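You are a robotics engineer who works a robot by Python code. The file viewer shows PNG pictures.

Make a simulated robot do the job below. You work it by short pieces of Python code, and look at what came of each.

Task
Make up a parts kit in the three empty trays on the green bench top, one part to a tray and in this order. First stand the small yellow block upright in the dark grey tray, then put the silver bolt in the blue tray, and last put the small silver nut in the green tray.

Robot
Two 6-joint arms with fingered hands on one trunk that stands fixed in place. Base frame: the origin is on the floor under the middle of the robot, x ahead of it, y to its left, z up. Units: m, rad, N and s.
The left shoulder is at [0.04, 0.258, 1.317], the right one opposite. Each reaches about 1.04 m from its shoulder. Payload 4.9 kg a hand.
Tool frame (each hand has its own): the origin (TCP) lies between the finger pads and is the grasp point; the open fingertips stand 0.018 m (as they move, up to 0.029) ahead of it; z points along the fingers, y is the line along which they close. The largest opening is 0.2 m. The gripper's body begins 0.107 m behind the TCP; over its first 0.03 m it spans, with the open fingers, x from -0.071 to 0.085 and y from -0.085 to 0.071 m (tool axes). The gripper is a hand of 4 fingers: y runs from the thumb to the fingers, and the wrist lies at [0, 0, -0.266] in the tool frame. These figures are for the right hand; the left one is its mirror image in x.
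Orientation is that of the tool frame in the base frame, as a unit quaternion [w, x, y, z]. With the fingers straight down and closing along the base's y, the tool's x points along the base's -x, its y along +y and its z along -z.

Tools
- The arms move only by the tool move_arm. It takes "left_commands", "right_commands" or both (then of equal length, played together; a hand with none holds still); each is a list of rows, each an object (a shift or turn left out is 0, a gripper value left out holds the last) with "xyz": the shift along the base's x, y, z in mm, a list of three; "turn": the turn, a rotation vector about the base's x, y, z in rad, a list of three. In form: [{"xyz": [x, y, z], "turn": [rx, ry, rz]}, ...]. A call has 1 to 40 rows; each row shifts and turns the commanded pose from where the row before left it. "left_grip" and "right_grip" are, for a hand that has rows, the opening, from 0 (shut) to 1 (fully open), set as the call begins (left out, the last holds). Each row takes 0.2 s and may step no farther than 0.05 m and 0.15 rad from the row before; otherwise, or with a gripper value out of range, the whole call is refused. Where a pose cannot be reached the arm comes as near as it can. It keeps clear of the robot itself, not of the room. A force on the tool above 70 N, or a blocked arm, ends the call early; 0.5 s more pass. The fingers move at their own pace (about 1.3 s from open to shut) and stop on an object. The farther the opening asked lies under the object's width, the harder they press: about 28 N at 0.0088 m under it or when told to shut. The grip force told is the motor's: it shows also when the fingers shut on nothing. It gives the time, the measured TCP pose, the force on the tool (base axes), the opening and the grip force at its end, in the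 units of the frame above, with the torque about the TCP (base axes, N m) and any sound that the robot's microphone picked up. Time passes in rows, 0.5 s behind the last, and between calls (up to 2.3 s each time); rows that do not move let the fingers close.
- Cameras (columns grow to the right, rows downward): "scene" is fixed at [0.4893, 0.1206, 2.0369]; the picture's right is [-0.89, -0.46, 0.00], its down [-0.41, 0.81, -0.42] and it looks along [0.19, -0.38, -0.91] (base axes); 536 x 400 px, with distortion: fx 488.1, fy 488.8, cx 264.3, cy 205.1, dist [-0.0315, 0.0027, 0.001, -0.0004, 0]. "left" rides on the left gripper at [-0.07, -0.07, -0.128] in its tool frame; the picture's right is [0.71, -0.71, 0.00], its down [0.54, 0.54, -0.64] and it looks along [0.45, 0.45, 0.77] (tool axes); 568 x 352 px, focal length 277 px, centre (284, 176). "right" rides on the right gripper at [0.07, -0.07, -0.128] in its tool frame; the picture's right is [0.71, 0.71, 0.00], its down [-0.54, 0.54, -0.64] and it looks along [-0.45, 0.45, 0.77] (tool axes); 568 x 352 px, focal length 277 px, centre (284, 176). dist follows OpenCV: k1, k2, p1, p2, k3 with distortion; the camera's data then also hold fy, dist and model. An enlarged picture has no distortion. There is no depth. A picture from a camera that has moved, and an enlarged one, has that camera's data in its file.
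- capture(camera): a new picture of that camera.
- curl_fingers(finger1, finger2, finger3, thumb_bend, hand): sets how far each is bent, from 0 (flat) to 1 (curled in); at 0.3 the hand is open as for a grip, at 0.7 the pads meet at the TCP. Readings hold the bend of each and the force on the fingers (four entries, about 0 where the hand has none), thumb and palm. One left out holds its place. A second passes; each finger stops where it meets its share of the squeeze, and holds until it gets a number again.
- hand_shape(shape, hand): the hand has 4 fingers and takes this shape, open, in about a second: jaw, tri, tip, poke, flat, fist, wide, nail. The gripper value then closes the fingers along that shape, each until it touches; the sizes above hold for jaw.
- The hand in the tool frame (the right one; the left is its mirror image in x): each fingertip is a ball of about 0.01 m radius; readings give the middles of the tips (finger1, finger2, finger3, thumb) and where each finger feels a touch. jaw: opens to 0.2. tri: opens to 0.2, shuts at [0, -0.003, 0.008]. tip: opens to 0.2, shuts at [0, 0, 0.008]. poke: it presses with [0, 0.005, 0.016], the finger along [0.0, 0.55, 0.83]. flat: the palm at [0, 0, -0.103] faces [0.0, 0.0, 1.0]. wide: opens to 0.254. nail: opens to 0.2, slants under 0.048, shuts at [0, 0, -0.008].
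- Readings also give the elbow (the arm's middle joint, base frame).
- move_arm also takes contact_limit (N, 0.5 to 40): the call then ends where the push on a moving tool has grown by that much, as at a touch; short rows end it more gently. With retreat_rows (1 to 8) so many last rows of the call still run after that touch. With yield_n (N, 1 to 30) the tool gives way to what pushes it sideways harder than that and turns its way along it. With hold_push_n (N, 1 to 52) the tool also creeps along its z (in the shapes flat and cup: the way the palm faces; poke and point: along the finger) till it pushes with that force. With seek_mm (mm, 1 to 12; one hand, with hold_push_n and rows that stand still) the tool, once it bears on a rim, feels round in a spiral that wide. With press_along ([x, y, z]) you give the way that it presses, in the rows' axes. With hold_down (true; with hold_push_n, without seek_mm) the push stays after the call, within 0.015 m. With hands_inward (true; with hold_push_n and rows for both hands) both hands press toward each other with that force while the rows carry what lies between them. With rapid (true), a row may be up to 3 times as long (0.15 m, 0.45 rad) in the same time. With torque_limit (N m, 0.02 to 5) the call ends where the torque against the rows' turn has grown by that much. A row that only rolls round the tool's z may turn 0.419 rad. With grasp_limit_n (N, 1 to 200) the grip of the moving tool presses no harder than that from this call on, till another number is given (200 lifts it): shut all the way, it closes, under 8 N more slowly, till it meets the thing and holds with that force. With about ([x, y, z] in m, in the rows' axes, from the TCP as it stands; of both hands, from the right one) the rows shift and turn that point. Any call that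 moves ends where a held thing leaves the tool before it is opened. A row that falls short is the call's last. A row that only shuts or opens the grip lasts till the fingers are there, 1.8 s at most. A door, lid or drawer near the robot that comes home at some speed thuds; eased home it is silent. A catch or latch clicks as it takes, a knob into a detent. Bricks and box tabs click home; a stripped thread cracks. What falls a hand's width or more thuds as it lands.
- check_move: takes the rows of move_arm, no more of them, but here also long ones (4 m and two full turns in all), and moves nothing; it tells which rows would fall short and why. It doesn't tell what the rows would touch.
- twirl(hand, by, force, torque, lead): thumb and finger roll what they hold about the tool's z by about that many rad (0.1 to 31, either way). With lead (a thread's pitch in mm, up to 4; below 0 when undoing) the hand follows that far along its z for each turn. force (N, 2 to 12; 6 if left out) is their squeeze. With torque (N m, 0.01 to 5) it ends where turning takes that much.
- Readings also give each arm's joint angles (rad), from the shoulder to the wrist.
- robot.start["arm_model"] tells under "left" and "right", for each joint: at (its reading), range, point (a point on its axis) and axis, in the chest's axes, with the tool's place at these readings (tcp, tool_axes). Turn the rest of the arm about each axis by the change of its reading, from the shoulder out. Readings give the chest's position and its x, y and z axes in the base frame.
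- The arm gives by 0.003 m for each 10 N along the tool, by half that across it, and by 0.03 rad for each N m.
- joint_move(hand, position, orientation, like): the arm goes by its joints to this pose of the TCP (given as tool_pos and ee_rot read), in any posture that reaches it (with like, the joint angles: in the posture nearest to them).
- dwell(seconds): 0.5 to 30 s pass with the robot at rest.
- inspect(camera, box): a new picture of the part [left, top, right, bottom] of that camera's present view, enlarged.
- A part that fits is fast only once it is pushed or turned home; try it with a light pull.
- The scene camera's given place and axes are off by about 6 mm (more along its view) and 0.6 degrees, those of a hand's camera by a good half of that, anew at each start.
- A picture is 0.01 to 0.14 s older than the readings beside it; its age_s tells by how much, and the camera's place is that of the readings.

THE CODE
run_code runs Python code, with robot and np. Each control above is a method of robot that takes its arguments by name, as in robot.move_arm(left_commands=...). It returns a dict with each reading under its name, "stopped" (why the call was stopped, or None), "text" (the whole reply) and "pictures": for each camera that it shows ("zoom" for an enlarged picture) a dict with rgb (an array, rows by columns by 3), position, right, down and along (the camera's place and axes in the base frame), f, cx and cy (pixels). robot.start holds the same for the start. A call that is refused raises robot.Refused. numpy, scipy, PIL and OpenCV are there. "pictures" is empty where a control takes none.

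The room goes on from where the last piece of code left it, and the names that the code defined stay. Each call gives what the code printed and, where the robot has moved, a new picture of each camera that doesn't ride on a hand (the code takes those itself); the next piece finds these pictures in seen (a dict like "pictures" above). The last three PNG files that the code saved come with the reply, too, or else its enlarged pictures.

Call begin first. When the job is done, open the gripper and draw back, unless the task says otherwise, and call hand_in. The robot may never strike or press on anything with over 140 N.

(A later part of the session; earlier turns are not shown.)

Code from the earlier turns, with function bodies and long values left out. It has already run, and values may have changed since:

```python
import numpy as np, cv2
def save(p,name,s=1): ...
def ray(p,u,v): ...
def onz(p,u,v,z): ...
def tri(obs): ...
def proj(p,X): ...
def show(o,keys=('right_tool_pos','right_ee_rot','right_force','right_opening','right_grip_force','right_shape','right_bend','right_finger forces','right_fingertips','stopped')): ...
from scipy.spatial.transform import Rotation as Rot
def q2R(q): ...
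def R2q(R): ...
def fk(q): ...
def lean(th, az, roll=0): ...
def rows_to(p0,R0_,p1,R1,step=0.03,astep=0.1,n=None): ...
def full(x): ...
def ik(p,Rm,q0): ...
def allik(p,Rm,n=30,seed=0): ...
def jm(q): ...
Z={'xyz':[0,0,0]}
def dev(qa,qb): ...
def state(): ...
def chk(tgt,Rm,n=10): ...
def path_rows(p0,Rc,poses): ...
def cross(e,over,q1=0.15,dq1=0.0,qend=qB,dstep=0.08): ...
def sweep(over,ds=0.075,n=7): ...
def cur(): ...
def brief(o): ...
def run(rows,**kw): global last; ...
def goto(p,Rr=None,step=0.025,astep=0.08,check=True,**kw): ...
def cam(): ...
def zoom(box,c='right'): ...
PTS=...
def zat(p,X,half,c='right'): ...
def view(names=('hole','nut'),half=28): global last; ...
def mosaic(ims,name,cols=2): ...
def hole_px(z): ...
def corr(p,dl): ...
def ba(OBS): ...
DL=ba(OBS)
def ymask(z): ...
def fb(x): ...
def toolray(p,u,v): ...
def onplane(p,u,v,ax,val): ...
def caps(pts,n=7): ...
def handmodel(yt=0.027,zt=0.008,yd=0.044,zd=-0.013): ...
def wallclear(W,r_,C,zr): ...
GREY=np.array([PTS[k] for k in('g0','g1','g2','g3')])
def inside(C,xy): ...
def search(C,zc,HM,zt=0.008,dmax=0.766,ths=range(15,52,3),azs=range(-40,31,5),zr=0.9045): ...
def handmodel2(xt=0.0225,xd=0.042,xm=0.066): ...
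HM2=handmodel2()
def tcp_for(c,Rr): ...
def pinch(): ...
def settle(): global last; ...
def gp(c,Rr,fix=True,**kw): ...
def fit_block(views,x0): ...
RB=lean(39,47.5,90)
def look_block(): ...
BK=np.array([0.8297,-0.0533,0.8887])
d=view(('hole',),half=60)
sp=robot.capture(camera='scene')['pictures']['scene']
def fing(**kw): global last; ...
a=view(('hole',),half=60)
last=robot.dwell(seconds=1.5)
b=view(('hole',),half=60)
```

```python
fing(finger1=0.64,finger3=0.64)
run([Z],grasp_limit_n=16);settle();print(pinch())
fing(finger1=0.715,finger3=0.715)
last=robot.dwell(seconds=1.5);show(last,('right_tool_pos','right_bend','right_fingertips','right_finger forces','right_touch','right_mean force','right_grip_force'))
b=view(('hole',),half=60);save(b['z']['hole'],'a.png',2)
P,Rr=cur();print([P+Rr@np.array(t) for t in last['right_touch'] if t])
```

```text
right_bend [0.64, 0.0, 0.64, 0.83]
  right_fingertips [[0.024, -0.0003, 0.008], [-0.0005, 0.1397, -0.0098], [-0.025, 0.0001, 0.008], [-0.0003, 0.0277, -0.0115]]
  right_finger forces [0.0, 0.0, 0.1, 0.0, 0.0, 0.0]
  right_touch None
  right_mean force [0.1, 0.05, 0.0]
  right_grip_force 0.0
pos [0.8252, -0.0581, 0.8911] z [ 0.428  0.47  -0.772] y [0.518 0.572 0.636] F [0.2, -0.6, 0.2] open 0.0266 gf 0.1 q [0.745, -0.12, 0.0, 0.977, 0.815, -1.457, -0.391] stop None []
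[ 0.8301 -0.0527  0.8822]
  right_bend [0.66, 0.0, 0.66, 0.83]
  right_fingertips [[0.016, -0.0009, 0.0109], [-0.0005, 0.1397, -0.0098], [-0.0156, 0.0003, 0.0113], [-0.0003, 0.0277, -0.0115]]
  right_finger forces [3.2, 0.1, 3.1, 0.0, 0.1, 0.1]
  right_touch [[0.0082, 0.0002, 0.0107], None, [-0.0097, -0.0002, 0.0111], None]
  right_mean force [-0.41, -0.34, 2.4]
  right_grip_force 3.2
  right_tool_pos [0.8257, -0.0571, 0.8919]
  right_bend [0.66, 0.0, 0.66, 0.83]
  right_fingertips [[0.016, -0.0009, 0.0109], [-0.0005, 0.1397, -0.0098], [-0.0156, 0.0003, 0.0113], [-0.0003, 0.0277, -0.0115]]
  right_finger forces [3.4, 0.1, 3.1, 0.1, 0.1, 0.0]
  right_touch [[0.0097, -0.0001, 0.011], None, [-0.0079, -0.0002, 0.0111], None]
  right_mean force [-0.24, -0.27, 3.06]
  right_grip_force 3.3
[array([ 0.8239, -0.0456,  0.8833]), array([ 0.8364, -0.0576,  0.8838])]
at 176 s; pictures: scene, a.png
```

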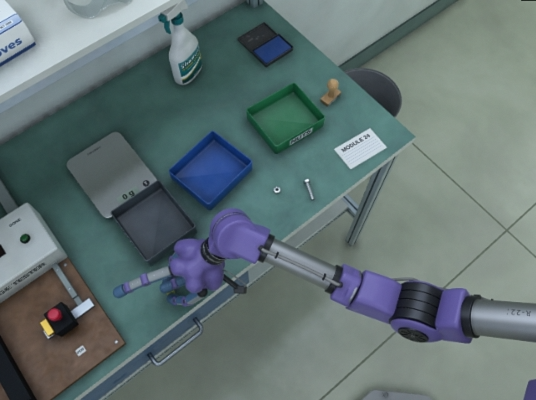

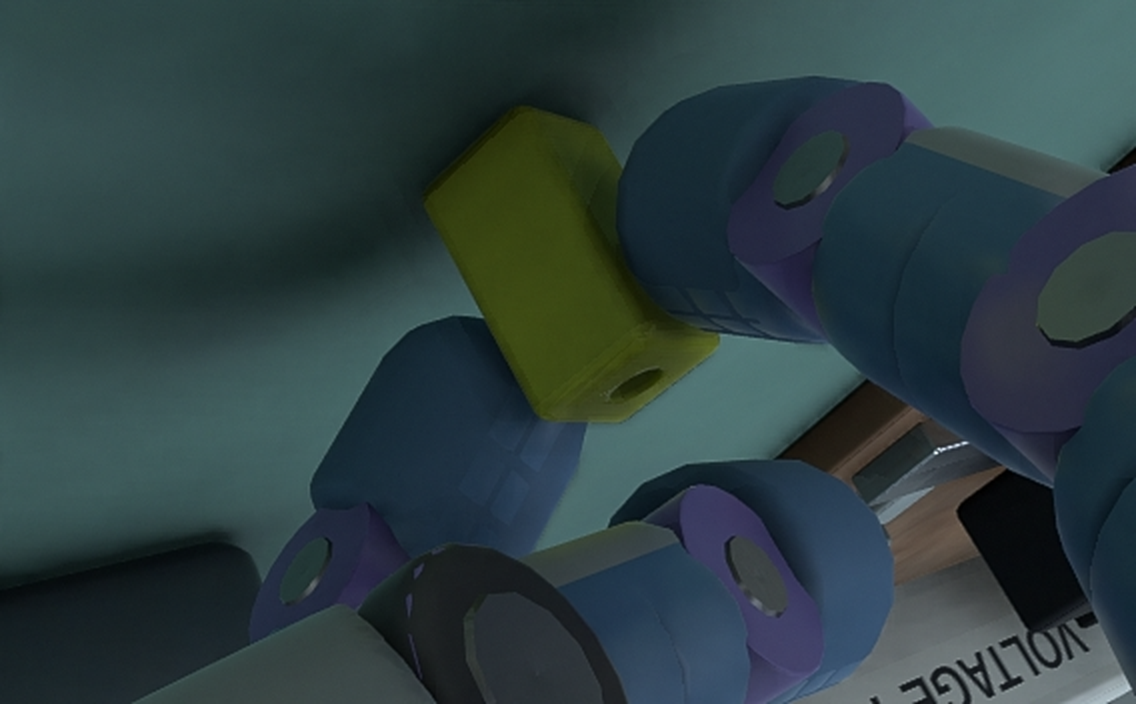

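```python
BOX=[190,100,384,220]
pre=zoom(BOX);Ppre=cur()
run([{'xyz':[0,0,2]}]*3+[{'xyz':[0,0,6]}]*3+[{'xyz':[0,0,12]}]*4);last=robot.dwell(seconds=1.0)
show(last,('right_tool_pos','right_bend','right_fingertips','right_finger forces','right_touch','right_mean force','right_grip_force'))
post=zoom(BOX);mosaic([pre,post],'a.png');save(post,'b.png',2);save(pre,'c.png',2)
```

```text
pos [0.8266, -0.0576, 0.9627] z [ 0.426  0.469 -0.774] y [0.523 0.57  0.634] F [0.1, 0.1, 0.3] open 0.0253 gf 2.7 q [0.785, -0.131, 0.0, 1.093, 0.862, -1.637, -0.251] stop None []
  right_tool_pos [0.8268, -0.0576, 0.9636]
  right_bend [0.66, 0.0, 0.66, 0.83]
  right_fingertips [[0.0161, -0.0018, 0.0107], [-0.0005, 0.1397, -0.0098], [-0.0165, -0.001, 0.0115], [-0.0003, 0.0277, -0.0115]]
  right_finger forces [2.6, 0.0, 2.7, 0.1, 0.0, 0.1]
  right_touch [[0.0085, -0.0018, 0.0114], None, [-0.0086, -0.0019, 0.0113], None]
  right_mean force [-0.19, -0.26, -0.27]
  right_grip_force 3.3
at 179 s; pictures: scene, a.png, b.png, c.png
```

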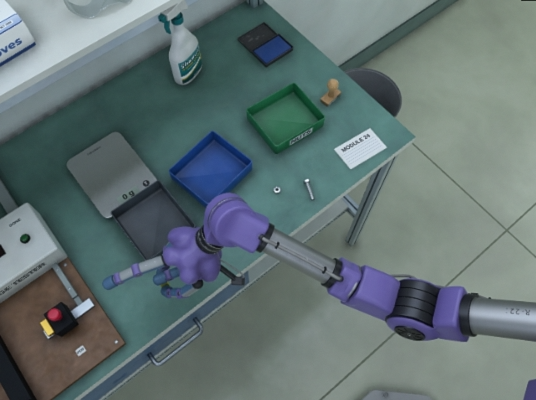

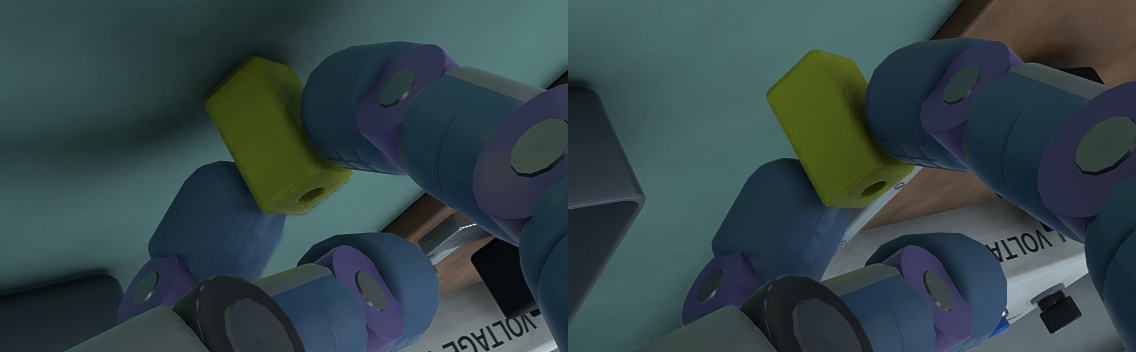

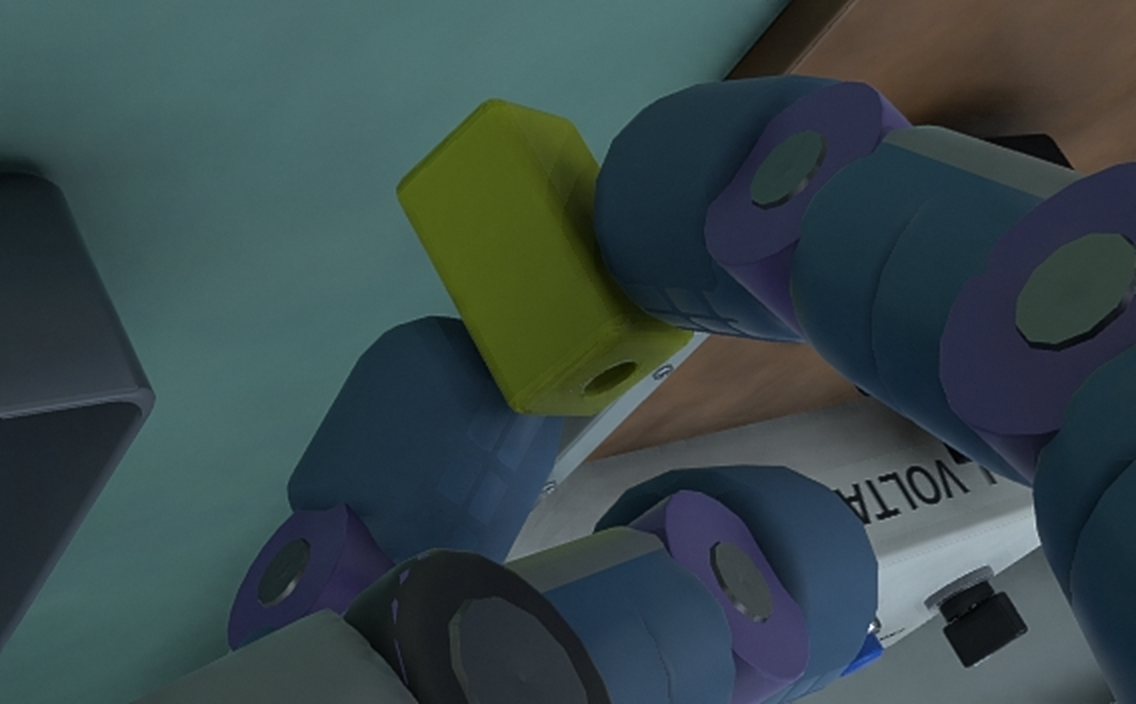

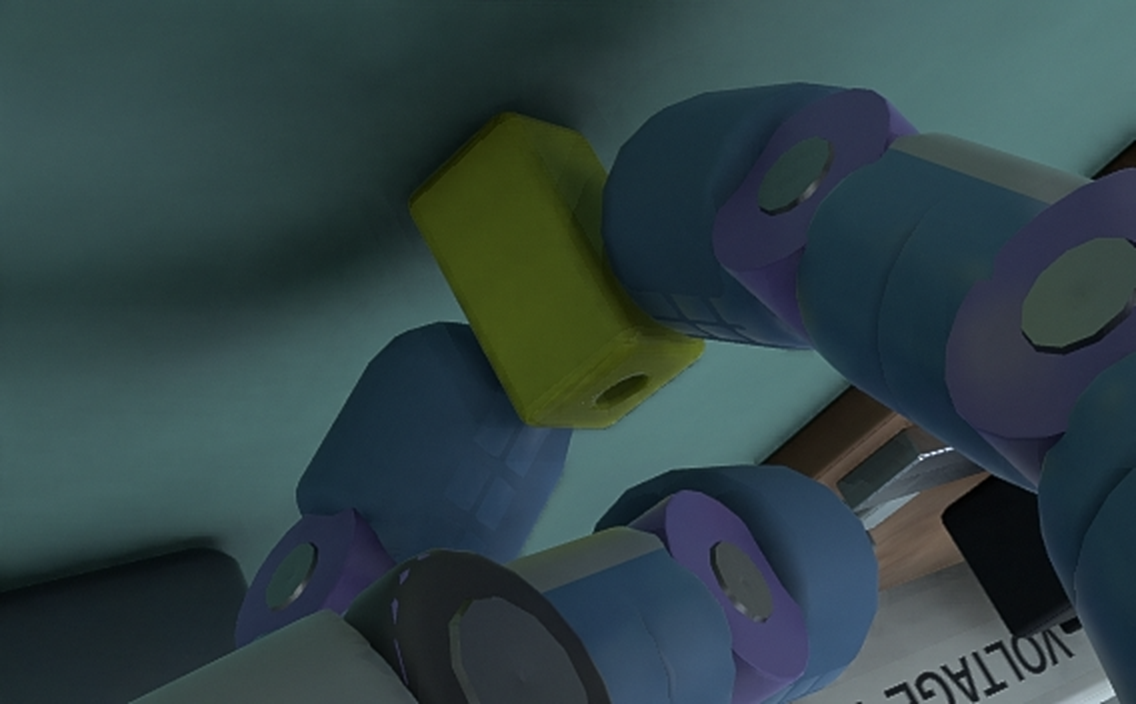

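```python
run([{'xyz':[0,0,8]}]*2)
RG=lean(39,-8,90)
gp((0.937,-0.172,0.965),RG,step=0.012,astep=0.05,fix=False)
show(last,('right_finger forces','right_touch','right_mean force'))
p=cam();post=zoom(BOX);save(p,'a.png',2);save(post,'b.png',2)
q=corr(p,DL);print([proj(q,g)*2 for g in GREY])
```

```text
pos [0.8259, -0.0569, 0.9784] z [ 0.426  0.469 -0.773] y [0.521 0.571 0.634] F [0.0, -0.6, 0.6] open 0.0253 gf 2.7 q [0.796, -0.133, 0.0, 1.112, 0.874, -1.676, -0.222] stop None []
pos [0.9315, -0.172, 0.974] z [ 0.621 -0.093 -0.779] y [ 0.771 -0.108  0.628] F [-0.8, 0.6, -1.3] open 0.0253 gf 3.0 q [1.019, -0.159, 0.0, 0.7, 0.075, -1.262, 0.648] stop None []
pinch [ 0.9386 -0.1731  0.965 ]
  right_finger forces [2.6, 0.0, 2.6, 0.0, 0.0, 0.0]
  right_touch [[0.0079, -0.001, 0.0114], None, [-0.0084, -0.0021, 0.0114], None]
  right_mean force None
[array([703.5266, 188.2115]), array([471.8963, 338.9242]), array([182.8381, 228.9527]), array([ 628.0734, -128.0735])]
at 185 s; pictures: scene, a.png, b.png
```

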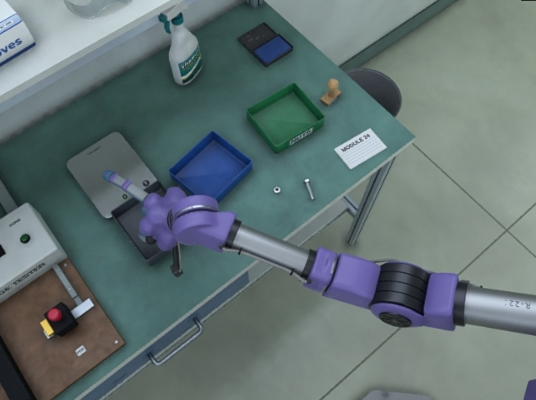

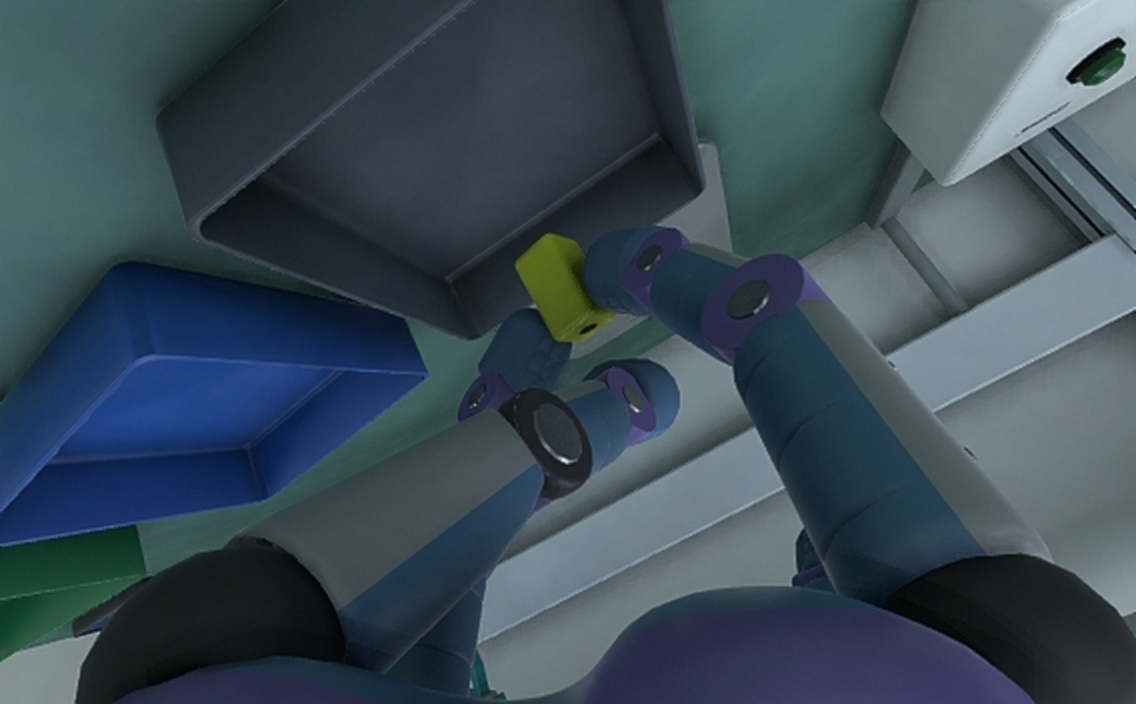

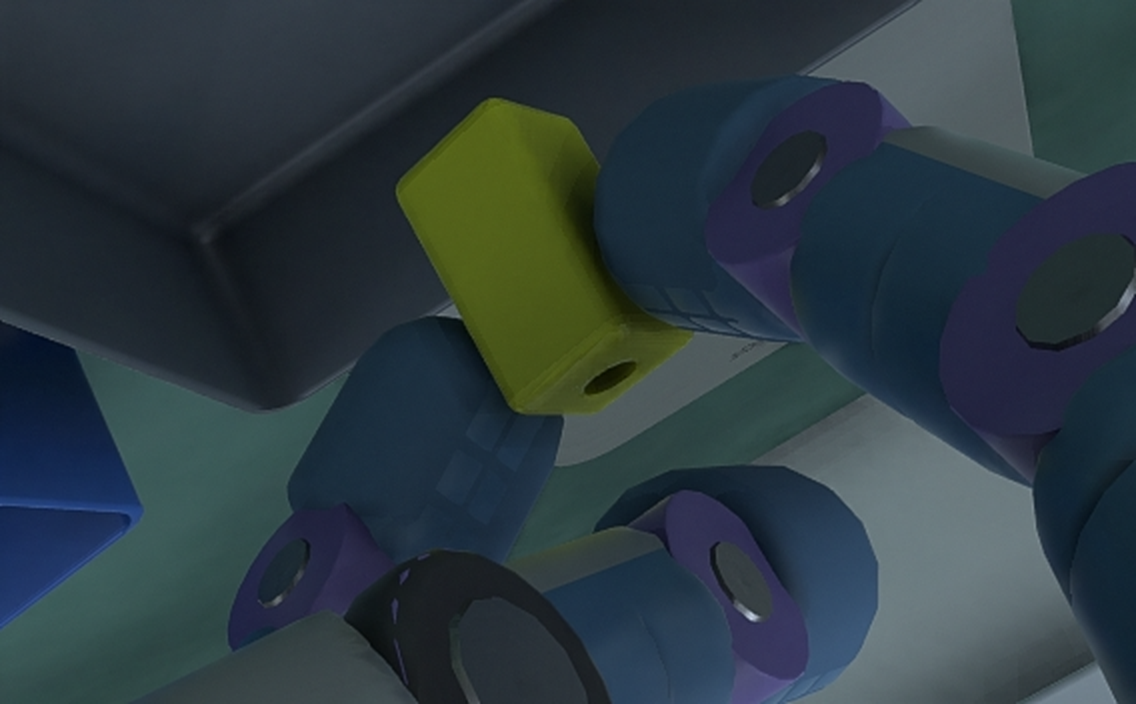

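```python
gp((0.9385,-0.173,0.897),RG,step=0.005,fix=False,contact_limit=2.5);settle();print(pinch())
show(last,('right_finger forces','right_touch','right_mean force'))
P,Rr=cur()
def clearance(C,HMx):
    P,Rr=cur();W=(HMx[:,:3]@Rot.from_euler('z',90,degrees=True).as_matrix())@Rr.T+P
    return wallclear(W,HMx[:,3],C,0.9045).min()
print(clearance(GREY,HM2))
p=cam();post=zoom(BOX);save(p,'a.png',2);save(post,'b.png',2)
sp=robot.capture(camera='scene')['pictures']['scene'];save(zat(sp,pinch(),55,'scene'),'c.png',2)
```

```text
pos [0.9308, -0.1721, 0.9061] z [ 0.626 -0.086 -0.775] y [ 0.767 -0.112  0.632] F [-0.3, -0.4, 0.3] open 0.0253 gf 2.8 q [1.025, -0.15, 0.0, 0.52, -0.014, -1.049, 0.632] stop None []
pinch [ 0.938  -0.1731  0.8972]
[ 0.938  -0.1732  0.8975]
  right_finger forces [2.6, 0.1, 2.6, 0.0, 0.0, 0.0]
  right_touch [[0.0076, -0.0015, 0.0107], None, [-0.0087, -0.0016, 0.0108], None]
  right_mean force [0.05, 0.07, 0.02]
0.01623095259024731
at 189 s; pictures: scene, a.png, b.png, c.png
```

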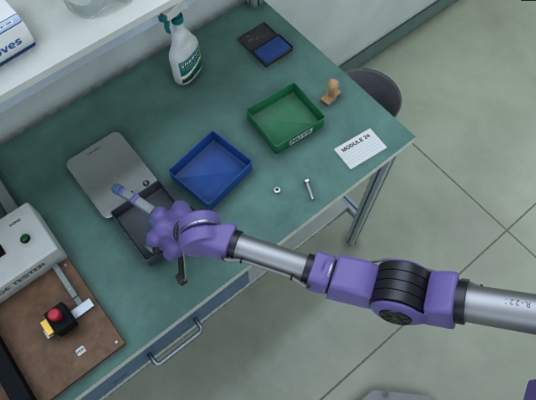

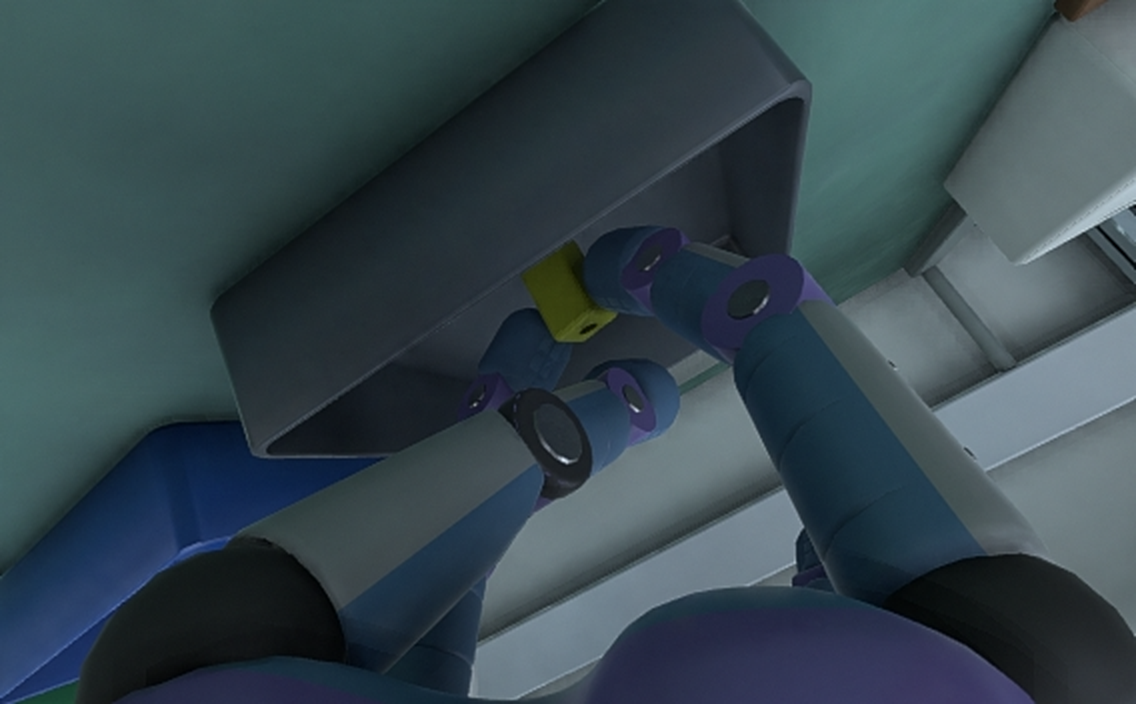

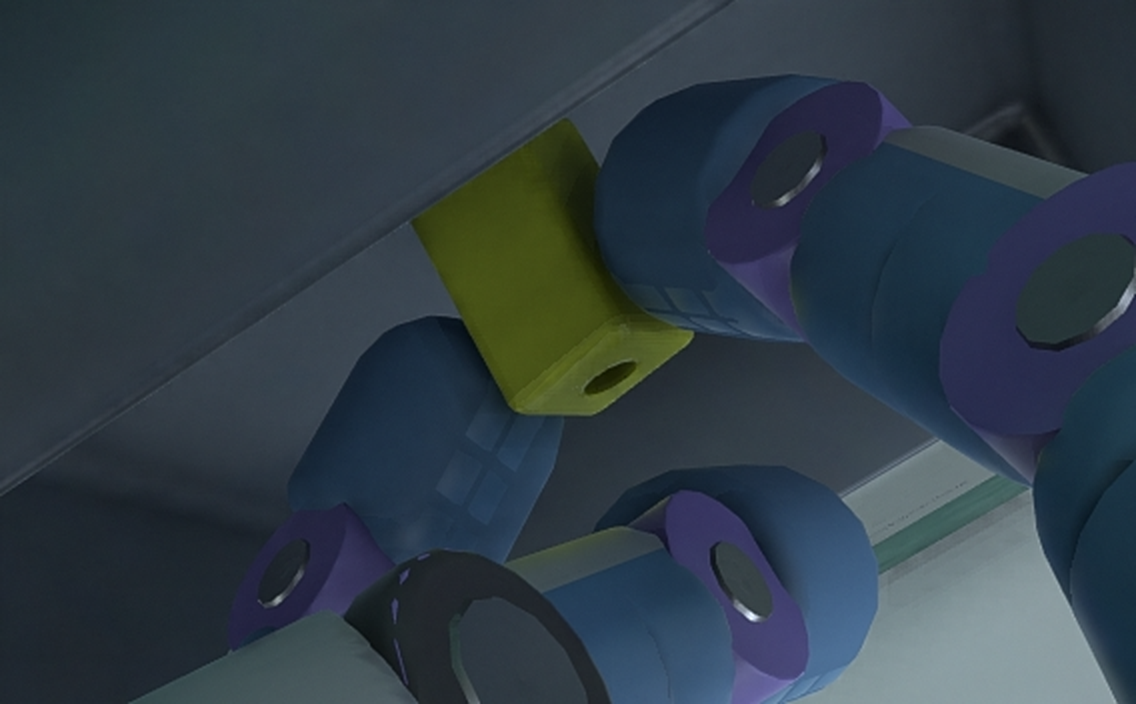

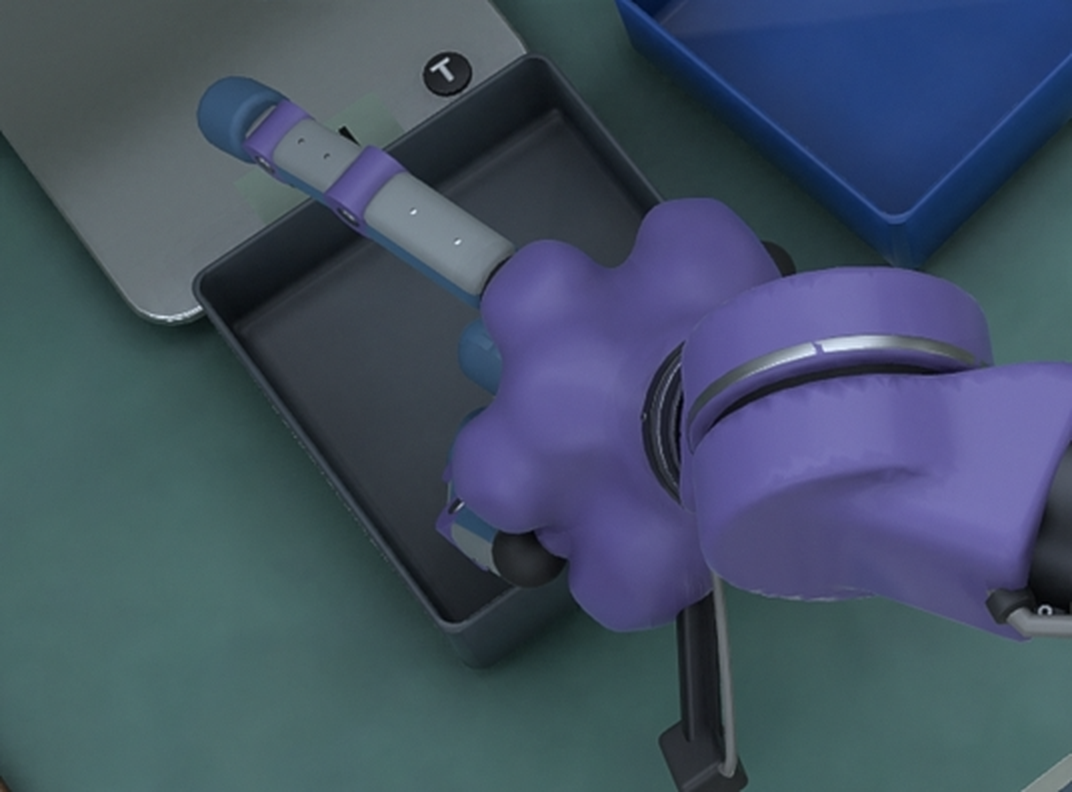

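```python
o=run([{'xyz':[0,0,-1]}]*13,contact_limit=1.5);settle();print(pinch(),last['right_tool_pos'])
show(last,('right_finger forces','right_touch','right_mean force','right_torque'));print(clearance(GREY,HM2))
post2=zoom(BOX);mosaic([post,post2],'a.png')
```

```text
pos [0.9314, -0.1716, 0.8977] z [ 0.626 -0.086 -0.775] y [ 0.767 -0.112  0.632] F [-1.0, -0.5, 0.8] open 0.0246 gf 2.6 q [1.037, -0.148, 0.0, 0.476, -0.03, -1.012, 0.634] stop stopped in row 12 (right hand): the force on the tool changed by as much as was asked; the commanded pose now lies on the row's line, as far along as the tool got []
[ 0.9386 -0.1726  0.8888] [0.9314, -0.1716, 0.8977]
  right_finger forces [2.9, 0.0, 3.0, 0.0, 0.0, 0.0]
  right_touch [[0.0082, -0.0015, 0.0101], None, [-0.0087, -0.0014, 0.0112], None]
  right_mean force [-0.07, -0.07, 0.87]
  right_torque [0.0, 0.0, -0.04]
0.01037130048636024
at 192 s; pictures: scene, a.png
```

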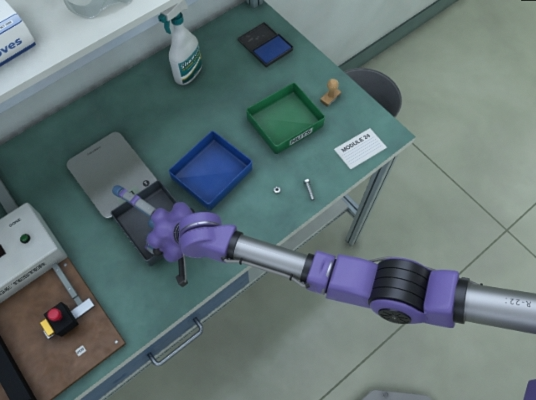

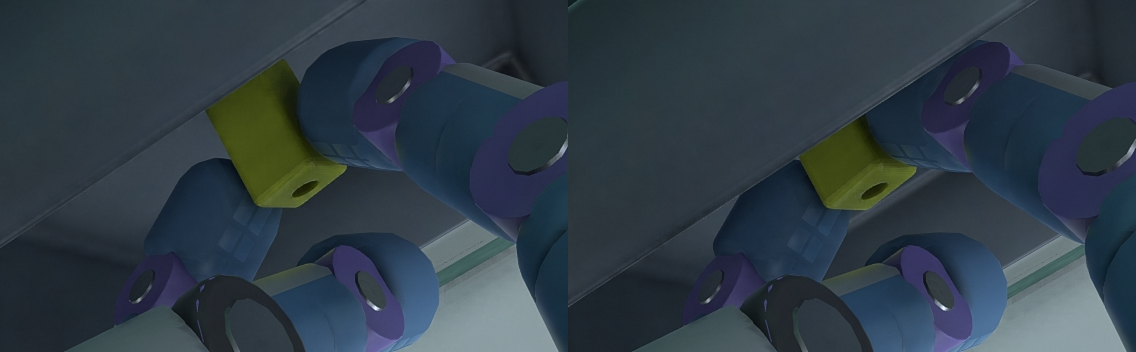

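```python
fing(finger1=0.635,finger3=0.635)
a=zoom(BOX)
run([{'xyz':[0,0,3]}]*3+[{'xyz':[0,0,8]}]*3);settle();b=zoom([170,50,400,192])
run([{'xyz':[-3,0,12]}]*4);settle();c=cam()
mosaic([a,b,c],'a.png')
```

```text
right_bend [0.63, 0.0, 0.63, 0.83]
  right_fingertips [[0.0268, 0.0003, 0.0085], [-0.0005, 0.1397, -0.0098], [-0.0273, 0.0001, 0.0073], [-0.0003, 0.0277, -0.0115]]
  right_finger forces [0.0, 0.1, 0.1, 0.0, 0.0, 0.1]
  right_touch None
  right_mean force [0.18, -0.16, -0.16]
  right_grip_force 0.1
pos [0.9324, -0.1723, 0.9301] z [ 0.626 -0.086 -0.775] y [ 0.767 -0.112  0.632] F [0.0, 0.4, 0.2] open 0.0286 gf 0.0 q [1.018, -0.152, 0.0, 0.595, 0.023, -1.127, 0.634] stop None []
pos [0.9202, -0.1725, 0.9779] z [ 0.626 -0.086 -0.775] y [ 0.767 -0.112  0.632] F [0.2, 0.1, 0.1] open 0.0286 gf 0.0 q [0.965, -0.162, 0.0, 0.806, 0.098, -1.318, 0.649] stop None []
at 199 s; pictures: scene, a.png
```

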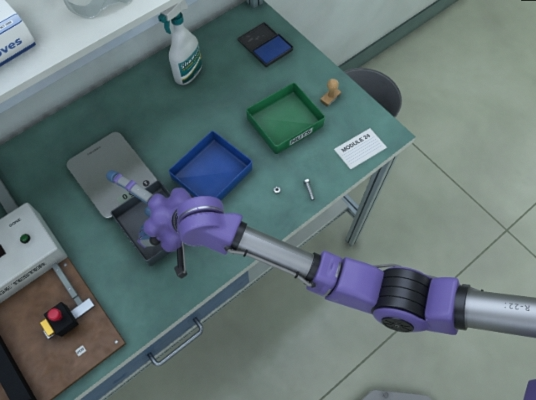

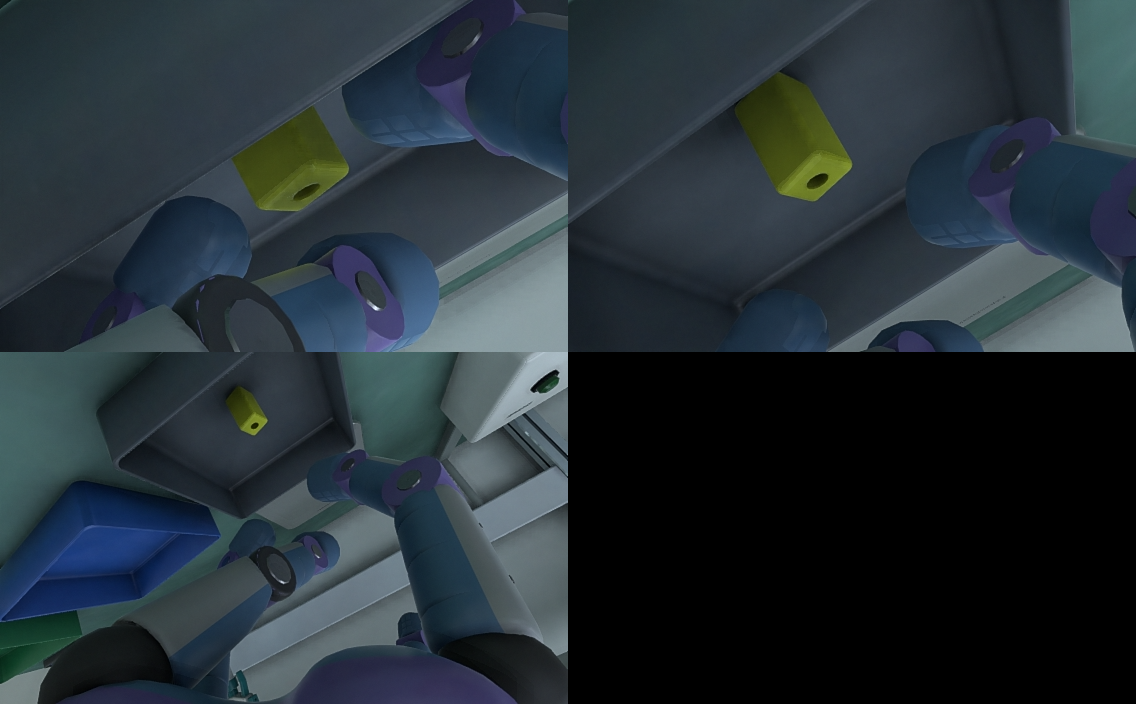

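```python
PTS['bolt']=np.array([0.644,-0.455,0.865]);PTS['nut']=np.array([0.724,-0.417,0.866])
gp((0.80,-0.30,1.01),lean(32,-15,90),fix=False)
BV=[]
gp((0.68,-0.44,0.97),lean(27,-10,90),fix=False);BV.append(view(('bolt','nut'),half=45))
gp((0.655,-0.46,0.96),lean(27,-47,90),fix=False);BV.append(view(('bolt','nut'),half=45))
ims=[]
for d in BV: ims+=[d['pic'],d['z'].get('bolt',d['pic']),d['z'].get('nut',d['pic'])]
mosaic(ims,'a.png',3)
```

```text
pos [0.7935, -0.297, 1.0201] z [ 0.515 -0.132 -0.847] y [ 0.819 -0.216  0.531] F [0.1, 0.8, -0.1] open 0.0286 gf 0.0 q [0.703, 0.009, 0.0, 1.449, 0.517, -1.963, 0.855] stop None []
pinch [ 0.7994 -0.2985  1.0104]
pos [0.673, -0.4406, 0.9803] z [ 0.451 -0.082 -0.889] y [ 0.875 -0.158  0.458] F [0.2, -0.2, 1.4] open 0.0286 gf 0.1 q [0.415, 0.494, 0.0, 1.738, 1.105, -2.058, 0.923] stop None []
pinch [ 0.6782 -0.4415  0.9701]
pos [0.6526, -0.4527, 0.9693] z [ 0.31  -0.323 -0.894] y [ 0.612 -0.652  0.448] F [0.1, -0.3, 1.1] open 0.0286 gf 0.1 q [0.449, 0.321, 0.0, 1.719, 0.836, -2.309, 1.567] stop None []
pinch [ 0.6562 -0.4564  0.959 ]
at 207 s; pictures: scene, a.png
```

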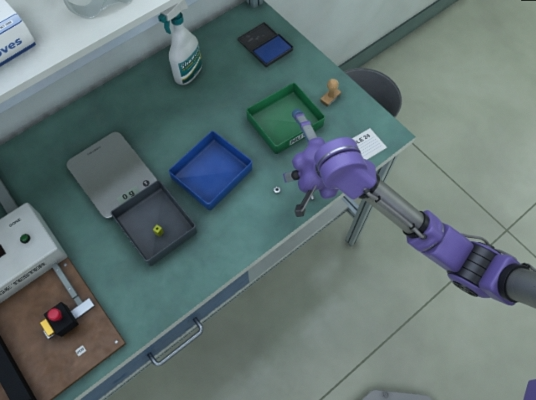

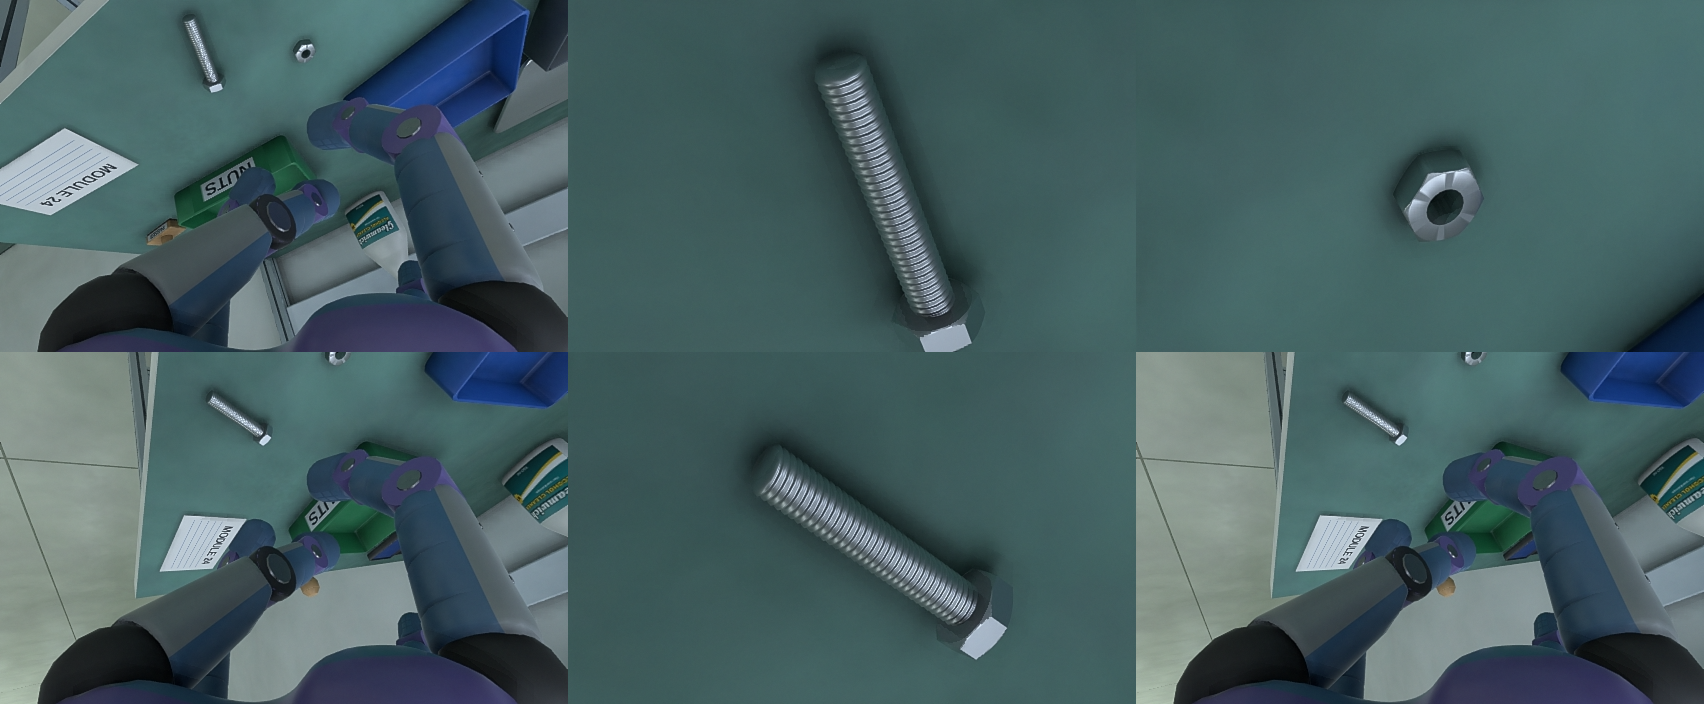

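```python
b0=corr(BV[0]['z']['bolt'],DL);b1=corr(BV[1]['z']['bolt'],DL)
print('tip',tri([(b0,841-568,70),(b1,771-568,470-352)]))
print('under head',tri([(b0,934-568,304),(b1,966-568,607-352)]))
tipP=(onz(b0,841-568,70,0.863)+onz(b1,771-568,470-352,0.863))/2
headP=(onz(b0,934-568,304,0.866)+onz(b1,966-568,607-352,0.866))/2
print(onz(b0,841-568,70,0.863),onz(b1,771-568,470-352,0.863),onz(b0,934-568,304,0.866),onz(b1,966-568,607-352,0.866))
ax=headP-tipP;print(np.linalg.norm(ax),np.degrees(np.arctan2(ax[1],ax[0])))
n0=corr(BV[0]['z']['nut'],DL)
print('nut',onz(n0,1444-1136,205,0.866),[onz(n0,a-1136,b,0.8655) for a,b in [(1402,211),(1425,171),(1468,167),(1484,199),(1461,238),(1420,241)]])
print('shank dia',54/b0['f']*((tipP-b0['position'])@b0['along']))
gp((0.64,-0.45,0.925),lean(27,-47,90),fix=False);BV.append(view(('bolt',),half=60))
z=BV[-1]['z']['bolt'];im=z['rgb'].copy();q=corr(z,DL)
for X in (tipP,headP): cv2.circle(im,tuple(int(v) for v in proj(q,X)),3,(255,0,0),-1)
save(im,'a.png',2)
```

```text
tip (array([ 0.6281, -0.4335,  0.866 ]), [0.00017199823460723387, 0.00017199823460729797])
under head (array([ 0.6618, -0.4687,  0.8699]), [0.0003605928310293319, 0.0003605928310294806])
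[ 0.6293 -0.435   0.863 ] [ 0.6282 -0.4353  0.863 ] [ 0.6641 -0.4715  0.866 ] [ 0.6625 -0.4716  0.866 ]
0.05032181767803788 -46.52417402122785
nut [ 0.7263 -0.4165  0.866 ] [array([ 0.7183, -0.4222,  0.8655]), array([ 0.7169, -0.4123,  0.8655]), array([ 0.7256, -0.4071,  0.8655]), array([ 0.7349, -0.4112,  0.8655]), array([ 0.7367, -0.4213,  0.8655]), array([ 0.7276, -0.4263,  0.8655])]
shank dia 0.009502996995288565
pos [0.639, -0.4461, 0.9351] z [ 0.309 -0.336 -0.89 ] y [ 0.607 -0.651  0.456] F [-0.6, 0.5, 0.6] open 0.0286 gf 0.1 q [0.367, 0.3, 0.0, 1.749, 0.75, -2.224, 1.538] stop None []
pinch [ 0.6426 -0.45    0.9249]
at 209 s; pictures: scene, a.png
```

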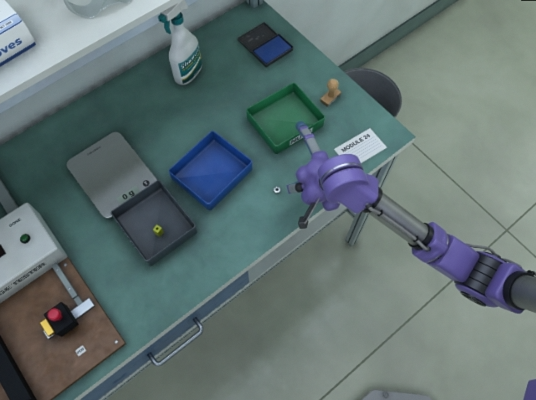

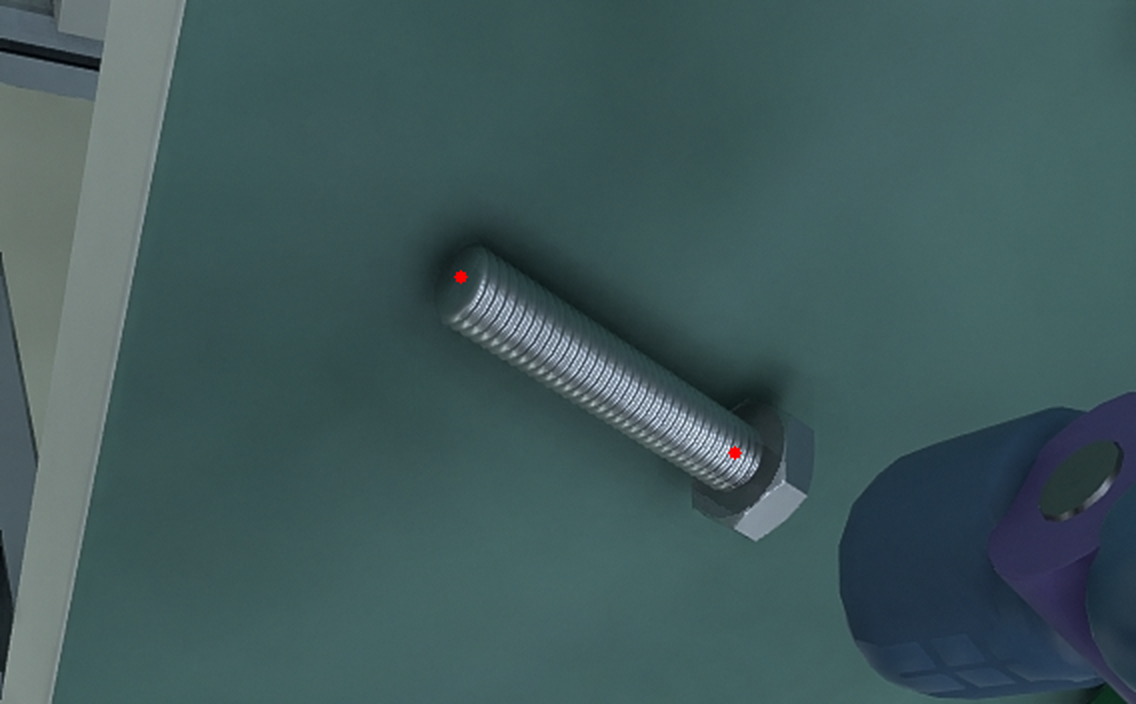

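```python
RT=lean(27,-46.5,90)
G=tipP+0.65*(headP-tipP);print(G)
ZT=0.010
fing(finger1=0.64,finger3=0.64)
gp((G[0],G[1],0.89),RT,step=0.008)
def overlay(z,pts):
    im=z['rgb'].copy();q=corr(z,DL)
    for X in pts: cv2.circle(im,tuple(int(v) for v in proj(q,X)),3,(255,0,0),-1)
    return im
z=zoom([170,60,400,202]);save(overlay(z,[tipP,headP,G]),'a.png',2)
```

```text
[ 0.6512 -0.4588  0.8649]
  right_bend [0.64, 0.0, 0.64, 0.83]
  right_fingertips [[0.0249, 0.0002, 0.0078], [-0.0005, 0.1397, -0.0098], [-0.0257, 0.0, 0.0078], [-0.0003, 0.0277, -0.0115]]
  right_finger forces [0.0, 0.0, 0.0, 0.0, 0.0, 0.0]
  right_touch None
  right_mean force [0.06, 0.14, 0.03]
  right_grip_force 0.1
pos [0.6476, -0.4554, 0.8995] z [ 0.312 -0.328 -0.892] y [ 0.61  -0.65   0.453] F [-0.1, -0.3, 0.7] open 0.0272 gf 0.1 q [0.346, 0.309, 0.0, 1.674, 0.674, -2.07, 1.454] stop None []
pos [0.6475, -0.4557, 0.8993] z [ 0.312 -0.328 -0.892] y [ 0.61  -0.65   0.453] F [-0.1, 0.0, 0.9] open 0.0272 gf 0.1 q [0.346, 0.307, 0.0, 1.672, 0.67, -2.066, 1.452] stop None []
pos [0.6476, -0.4556, 0.8989] z [ 0.309 -0.329 -0.893] y [ 0.62  -0.642  0.451] F [0.1, -0.5, 0.1] open 0.0272 gf 0.1 q [0.349, 0.304, 0.0, 1.667, 0.668, -2.072, 1.44] stop None []
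pinch [ 0.6508 -0.4588  0.8899]
at 216 s; pictures: scene, a.png
```

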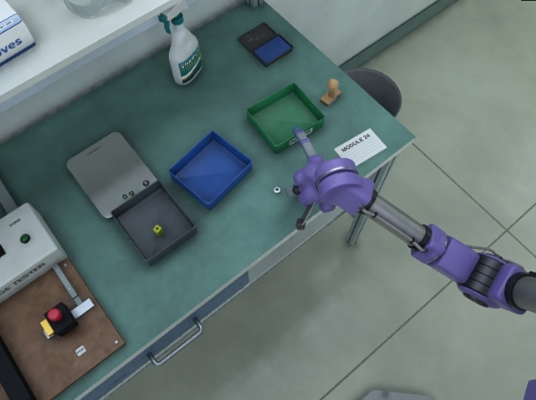

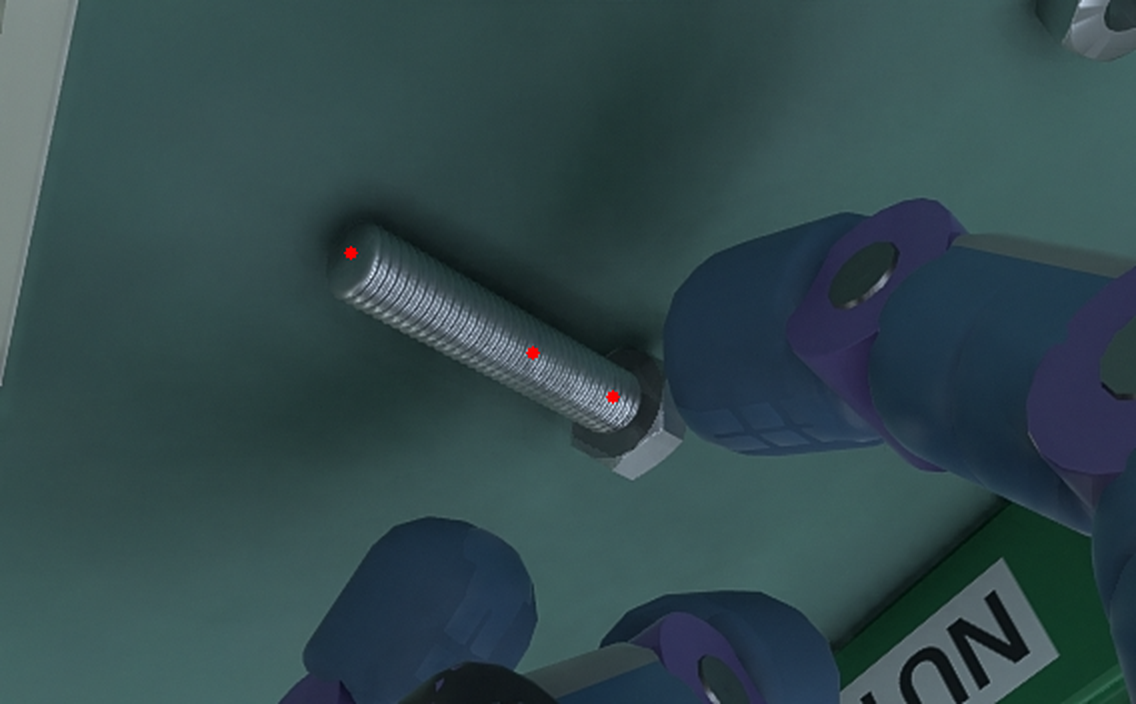

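```python
run([{'xyz':[0,0,-3]}]*4,contact_limit=3)
o=run([{'xyz':[0,0,-1]}]*14,contact_limit=2.0);settle();print(pinch())
show(last,('right_fingertips','right_finger forces','right_touch','right_mean force'))
P,Rr=cur()
if last.get('right_touch'): print([P+Rr@np.array(t) for t in last['right_touch'] if t])
z=zoom([170,60,400,202]);save(overlay(z,[tipP,headP,G]),'a.png',2)
```

```text
pos [0.648, -0.4555, 0.8849] z [ 0.309 -0.326 -0.893] y [ 0.619 -0.644  0.45 ] F [0.4, -1.4, -0.6] open 0.0272 gf 0.0 q [0.337, 0.298, 0.0, 1.653, 0.642, -2.032, 1.424] stop None []
pos [0.6462, -0.4546, 0.8793] z [ 0.31  -0.328 -0.892] y [ 0.619 -0.643  0.452] F [0.0, 0.8, 1.6] open 0.0264 gf 0.2 q [0.332, 0.298, 0.0, 1.646, 0.632, -2.012, 1.415] stop stopped in row 8 (right hand): the force on the tool changed by as much as was asked; the commanded pose now lies on the row's line, as far along as the tool got []
[ 0.649  -0.4583  0.87  ]
  right_fingertips [[0.0262, 0.0001, 0.0081], [-0.0005, 0.1397, -0.0098], [-0.0257, 0.0, 0.0078], [-0.0003, 0.0277, -0.0115]]
  right_finger forces [0.6, 0.0, 0.0, 0.1, 0.1, 0.1]
  right_touch [[0.0239, -0.0055, 0.0185], None, None, None]
  right_mean force [0.33, 0.44, 0.92]
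[array([ 0.6655, -0.441 ,  0.8598])]
at 220 s; pictures: scene, a.png
```

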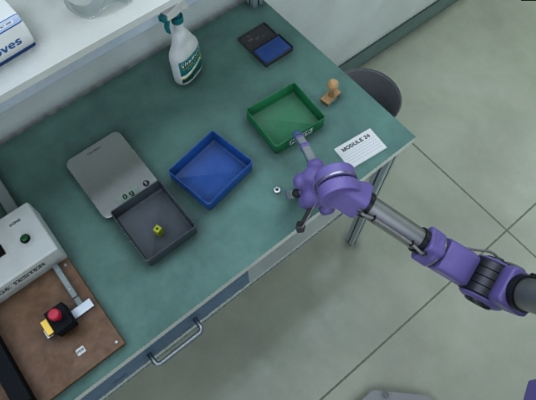

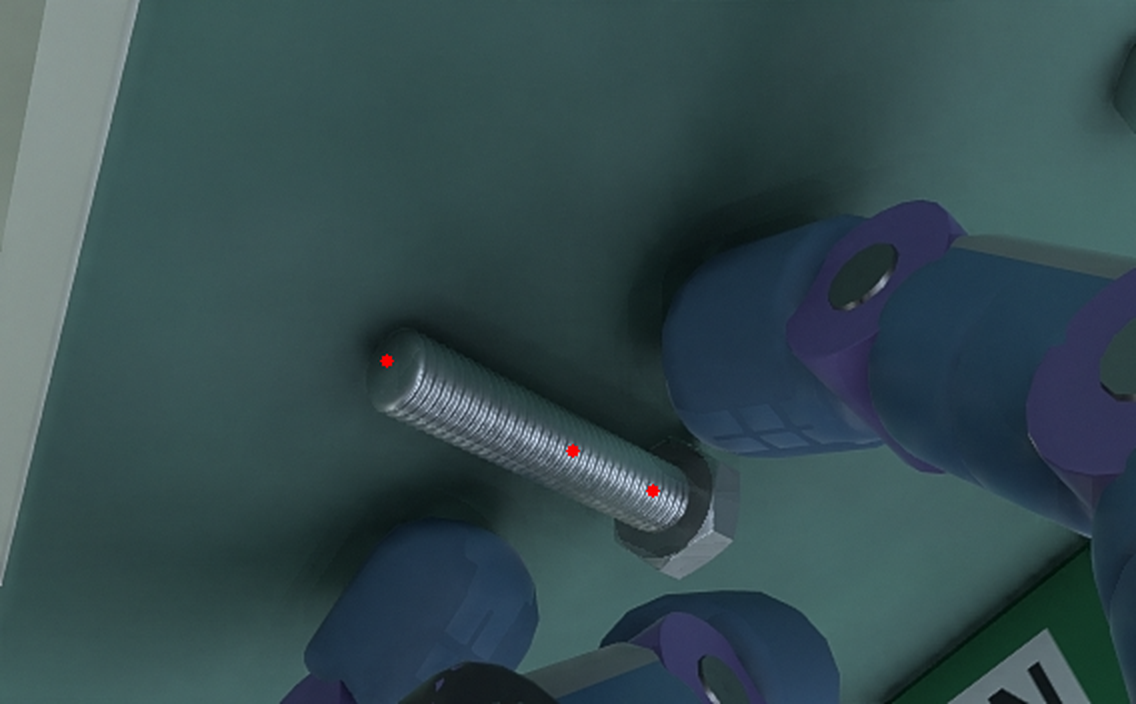

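```python
fing(finger1=0.72,finger3=0.72)
last=robot.dwell(seconds=1.0);show(last,('right_tool_pos','right_bend','right_fingertips','right_finger forces','right_touch','right_mean force'))
P,Rr=cur()
if last.get('right_touch'): print([P+Rr@np.array(t) for t in last['right_touch'] if t])
z=zoom([170,60,400,202]);save(overlay(z,[tipP,headP,G]),'a.png',2)
```

```text
right_bend [0.69, 0.0, 0.7, 0.83]
  right_fingertips [[0.0128, -0.0002, 0.0085], [-0.0005, 0.1397, -0.0098], [-0.0091, -0.0007, 0.0075], [-0.0003, 0.0277, -0.0115]]
  right_finger forces [5.5, 0.0, 5.6, 0.0, 0.1, 0.1]
  right_touch [[0.006, -0.0018, 0.0109], None, [-0.0032, -0.0012, 0.0105], None]
  right_mean force [-0.4, 0.3, 2.02]
  right_grip_force 5.4
  right_tool_pos [0.646, -0.4547, 0.8796]
  right_bend [0.69, 0.0, 0.7, 0.83]
  right_fingertips [[0.0128, -0.0002, 0.0085], [-0.0005, 0.1397, -0.0098], [-0.0091, -0.0007, 0.0075], [-0.0003, 0.0277, -0.0115]]
  right_finger forces [5.6, 0.1, 5.5, 0.0, 0.0, 0.0]
  right_touch [[0.0062, -0.0025, 0.0117], None, [-0.0033, -0.0021, 0.0113], None]
  right_mean force [0.11, 0.07, 2.2]
[array([ 0.6526, -0.4526,  0.868 ]), array([ 0.6458, -0.4593,  0.8686])]
at 223 s; pictures: scene, a.png
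```

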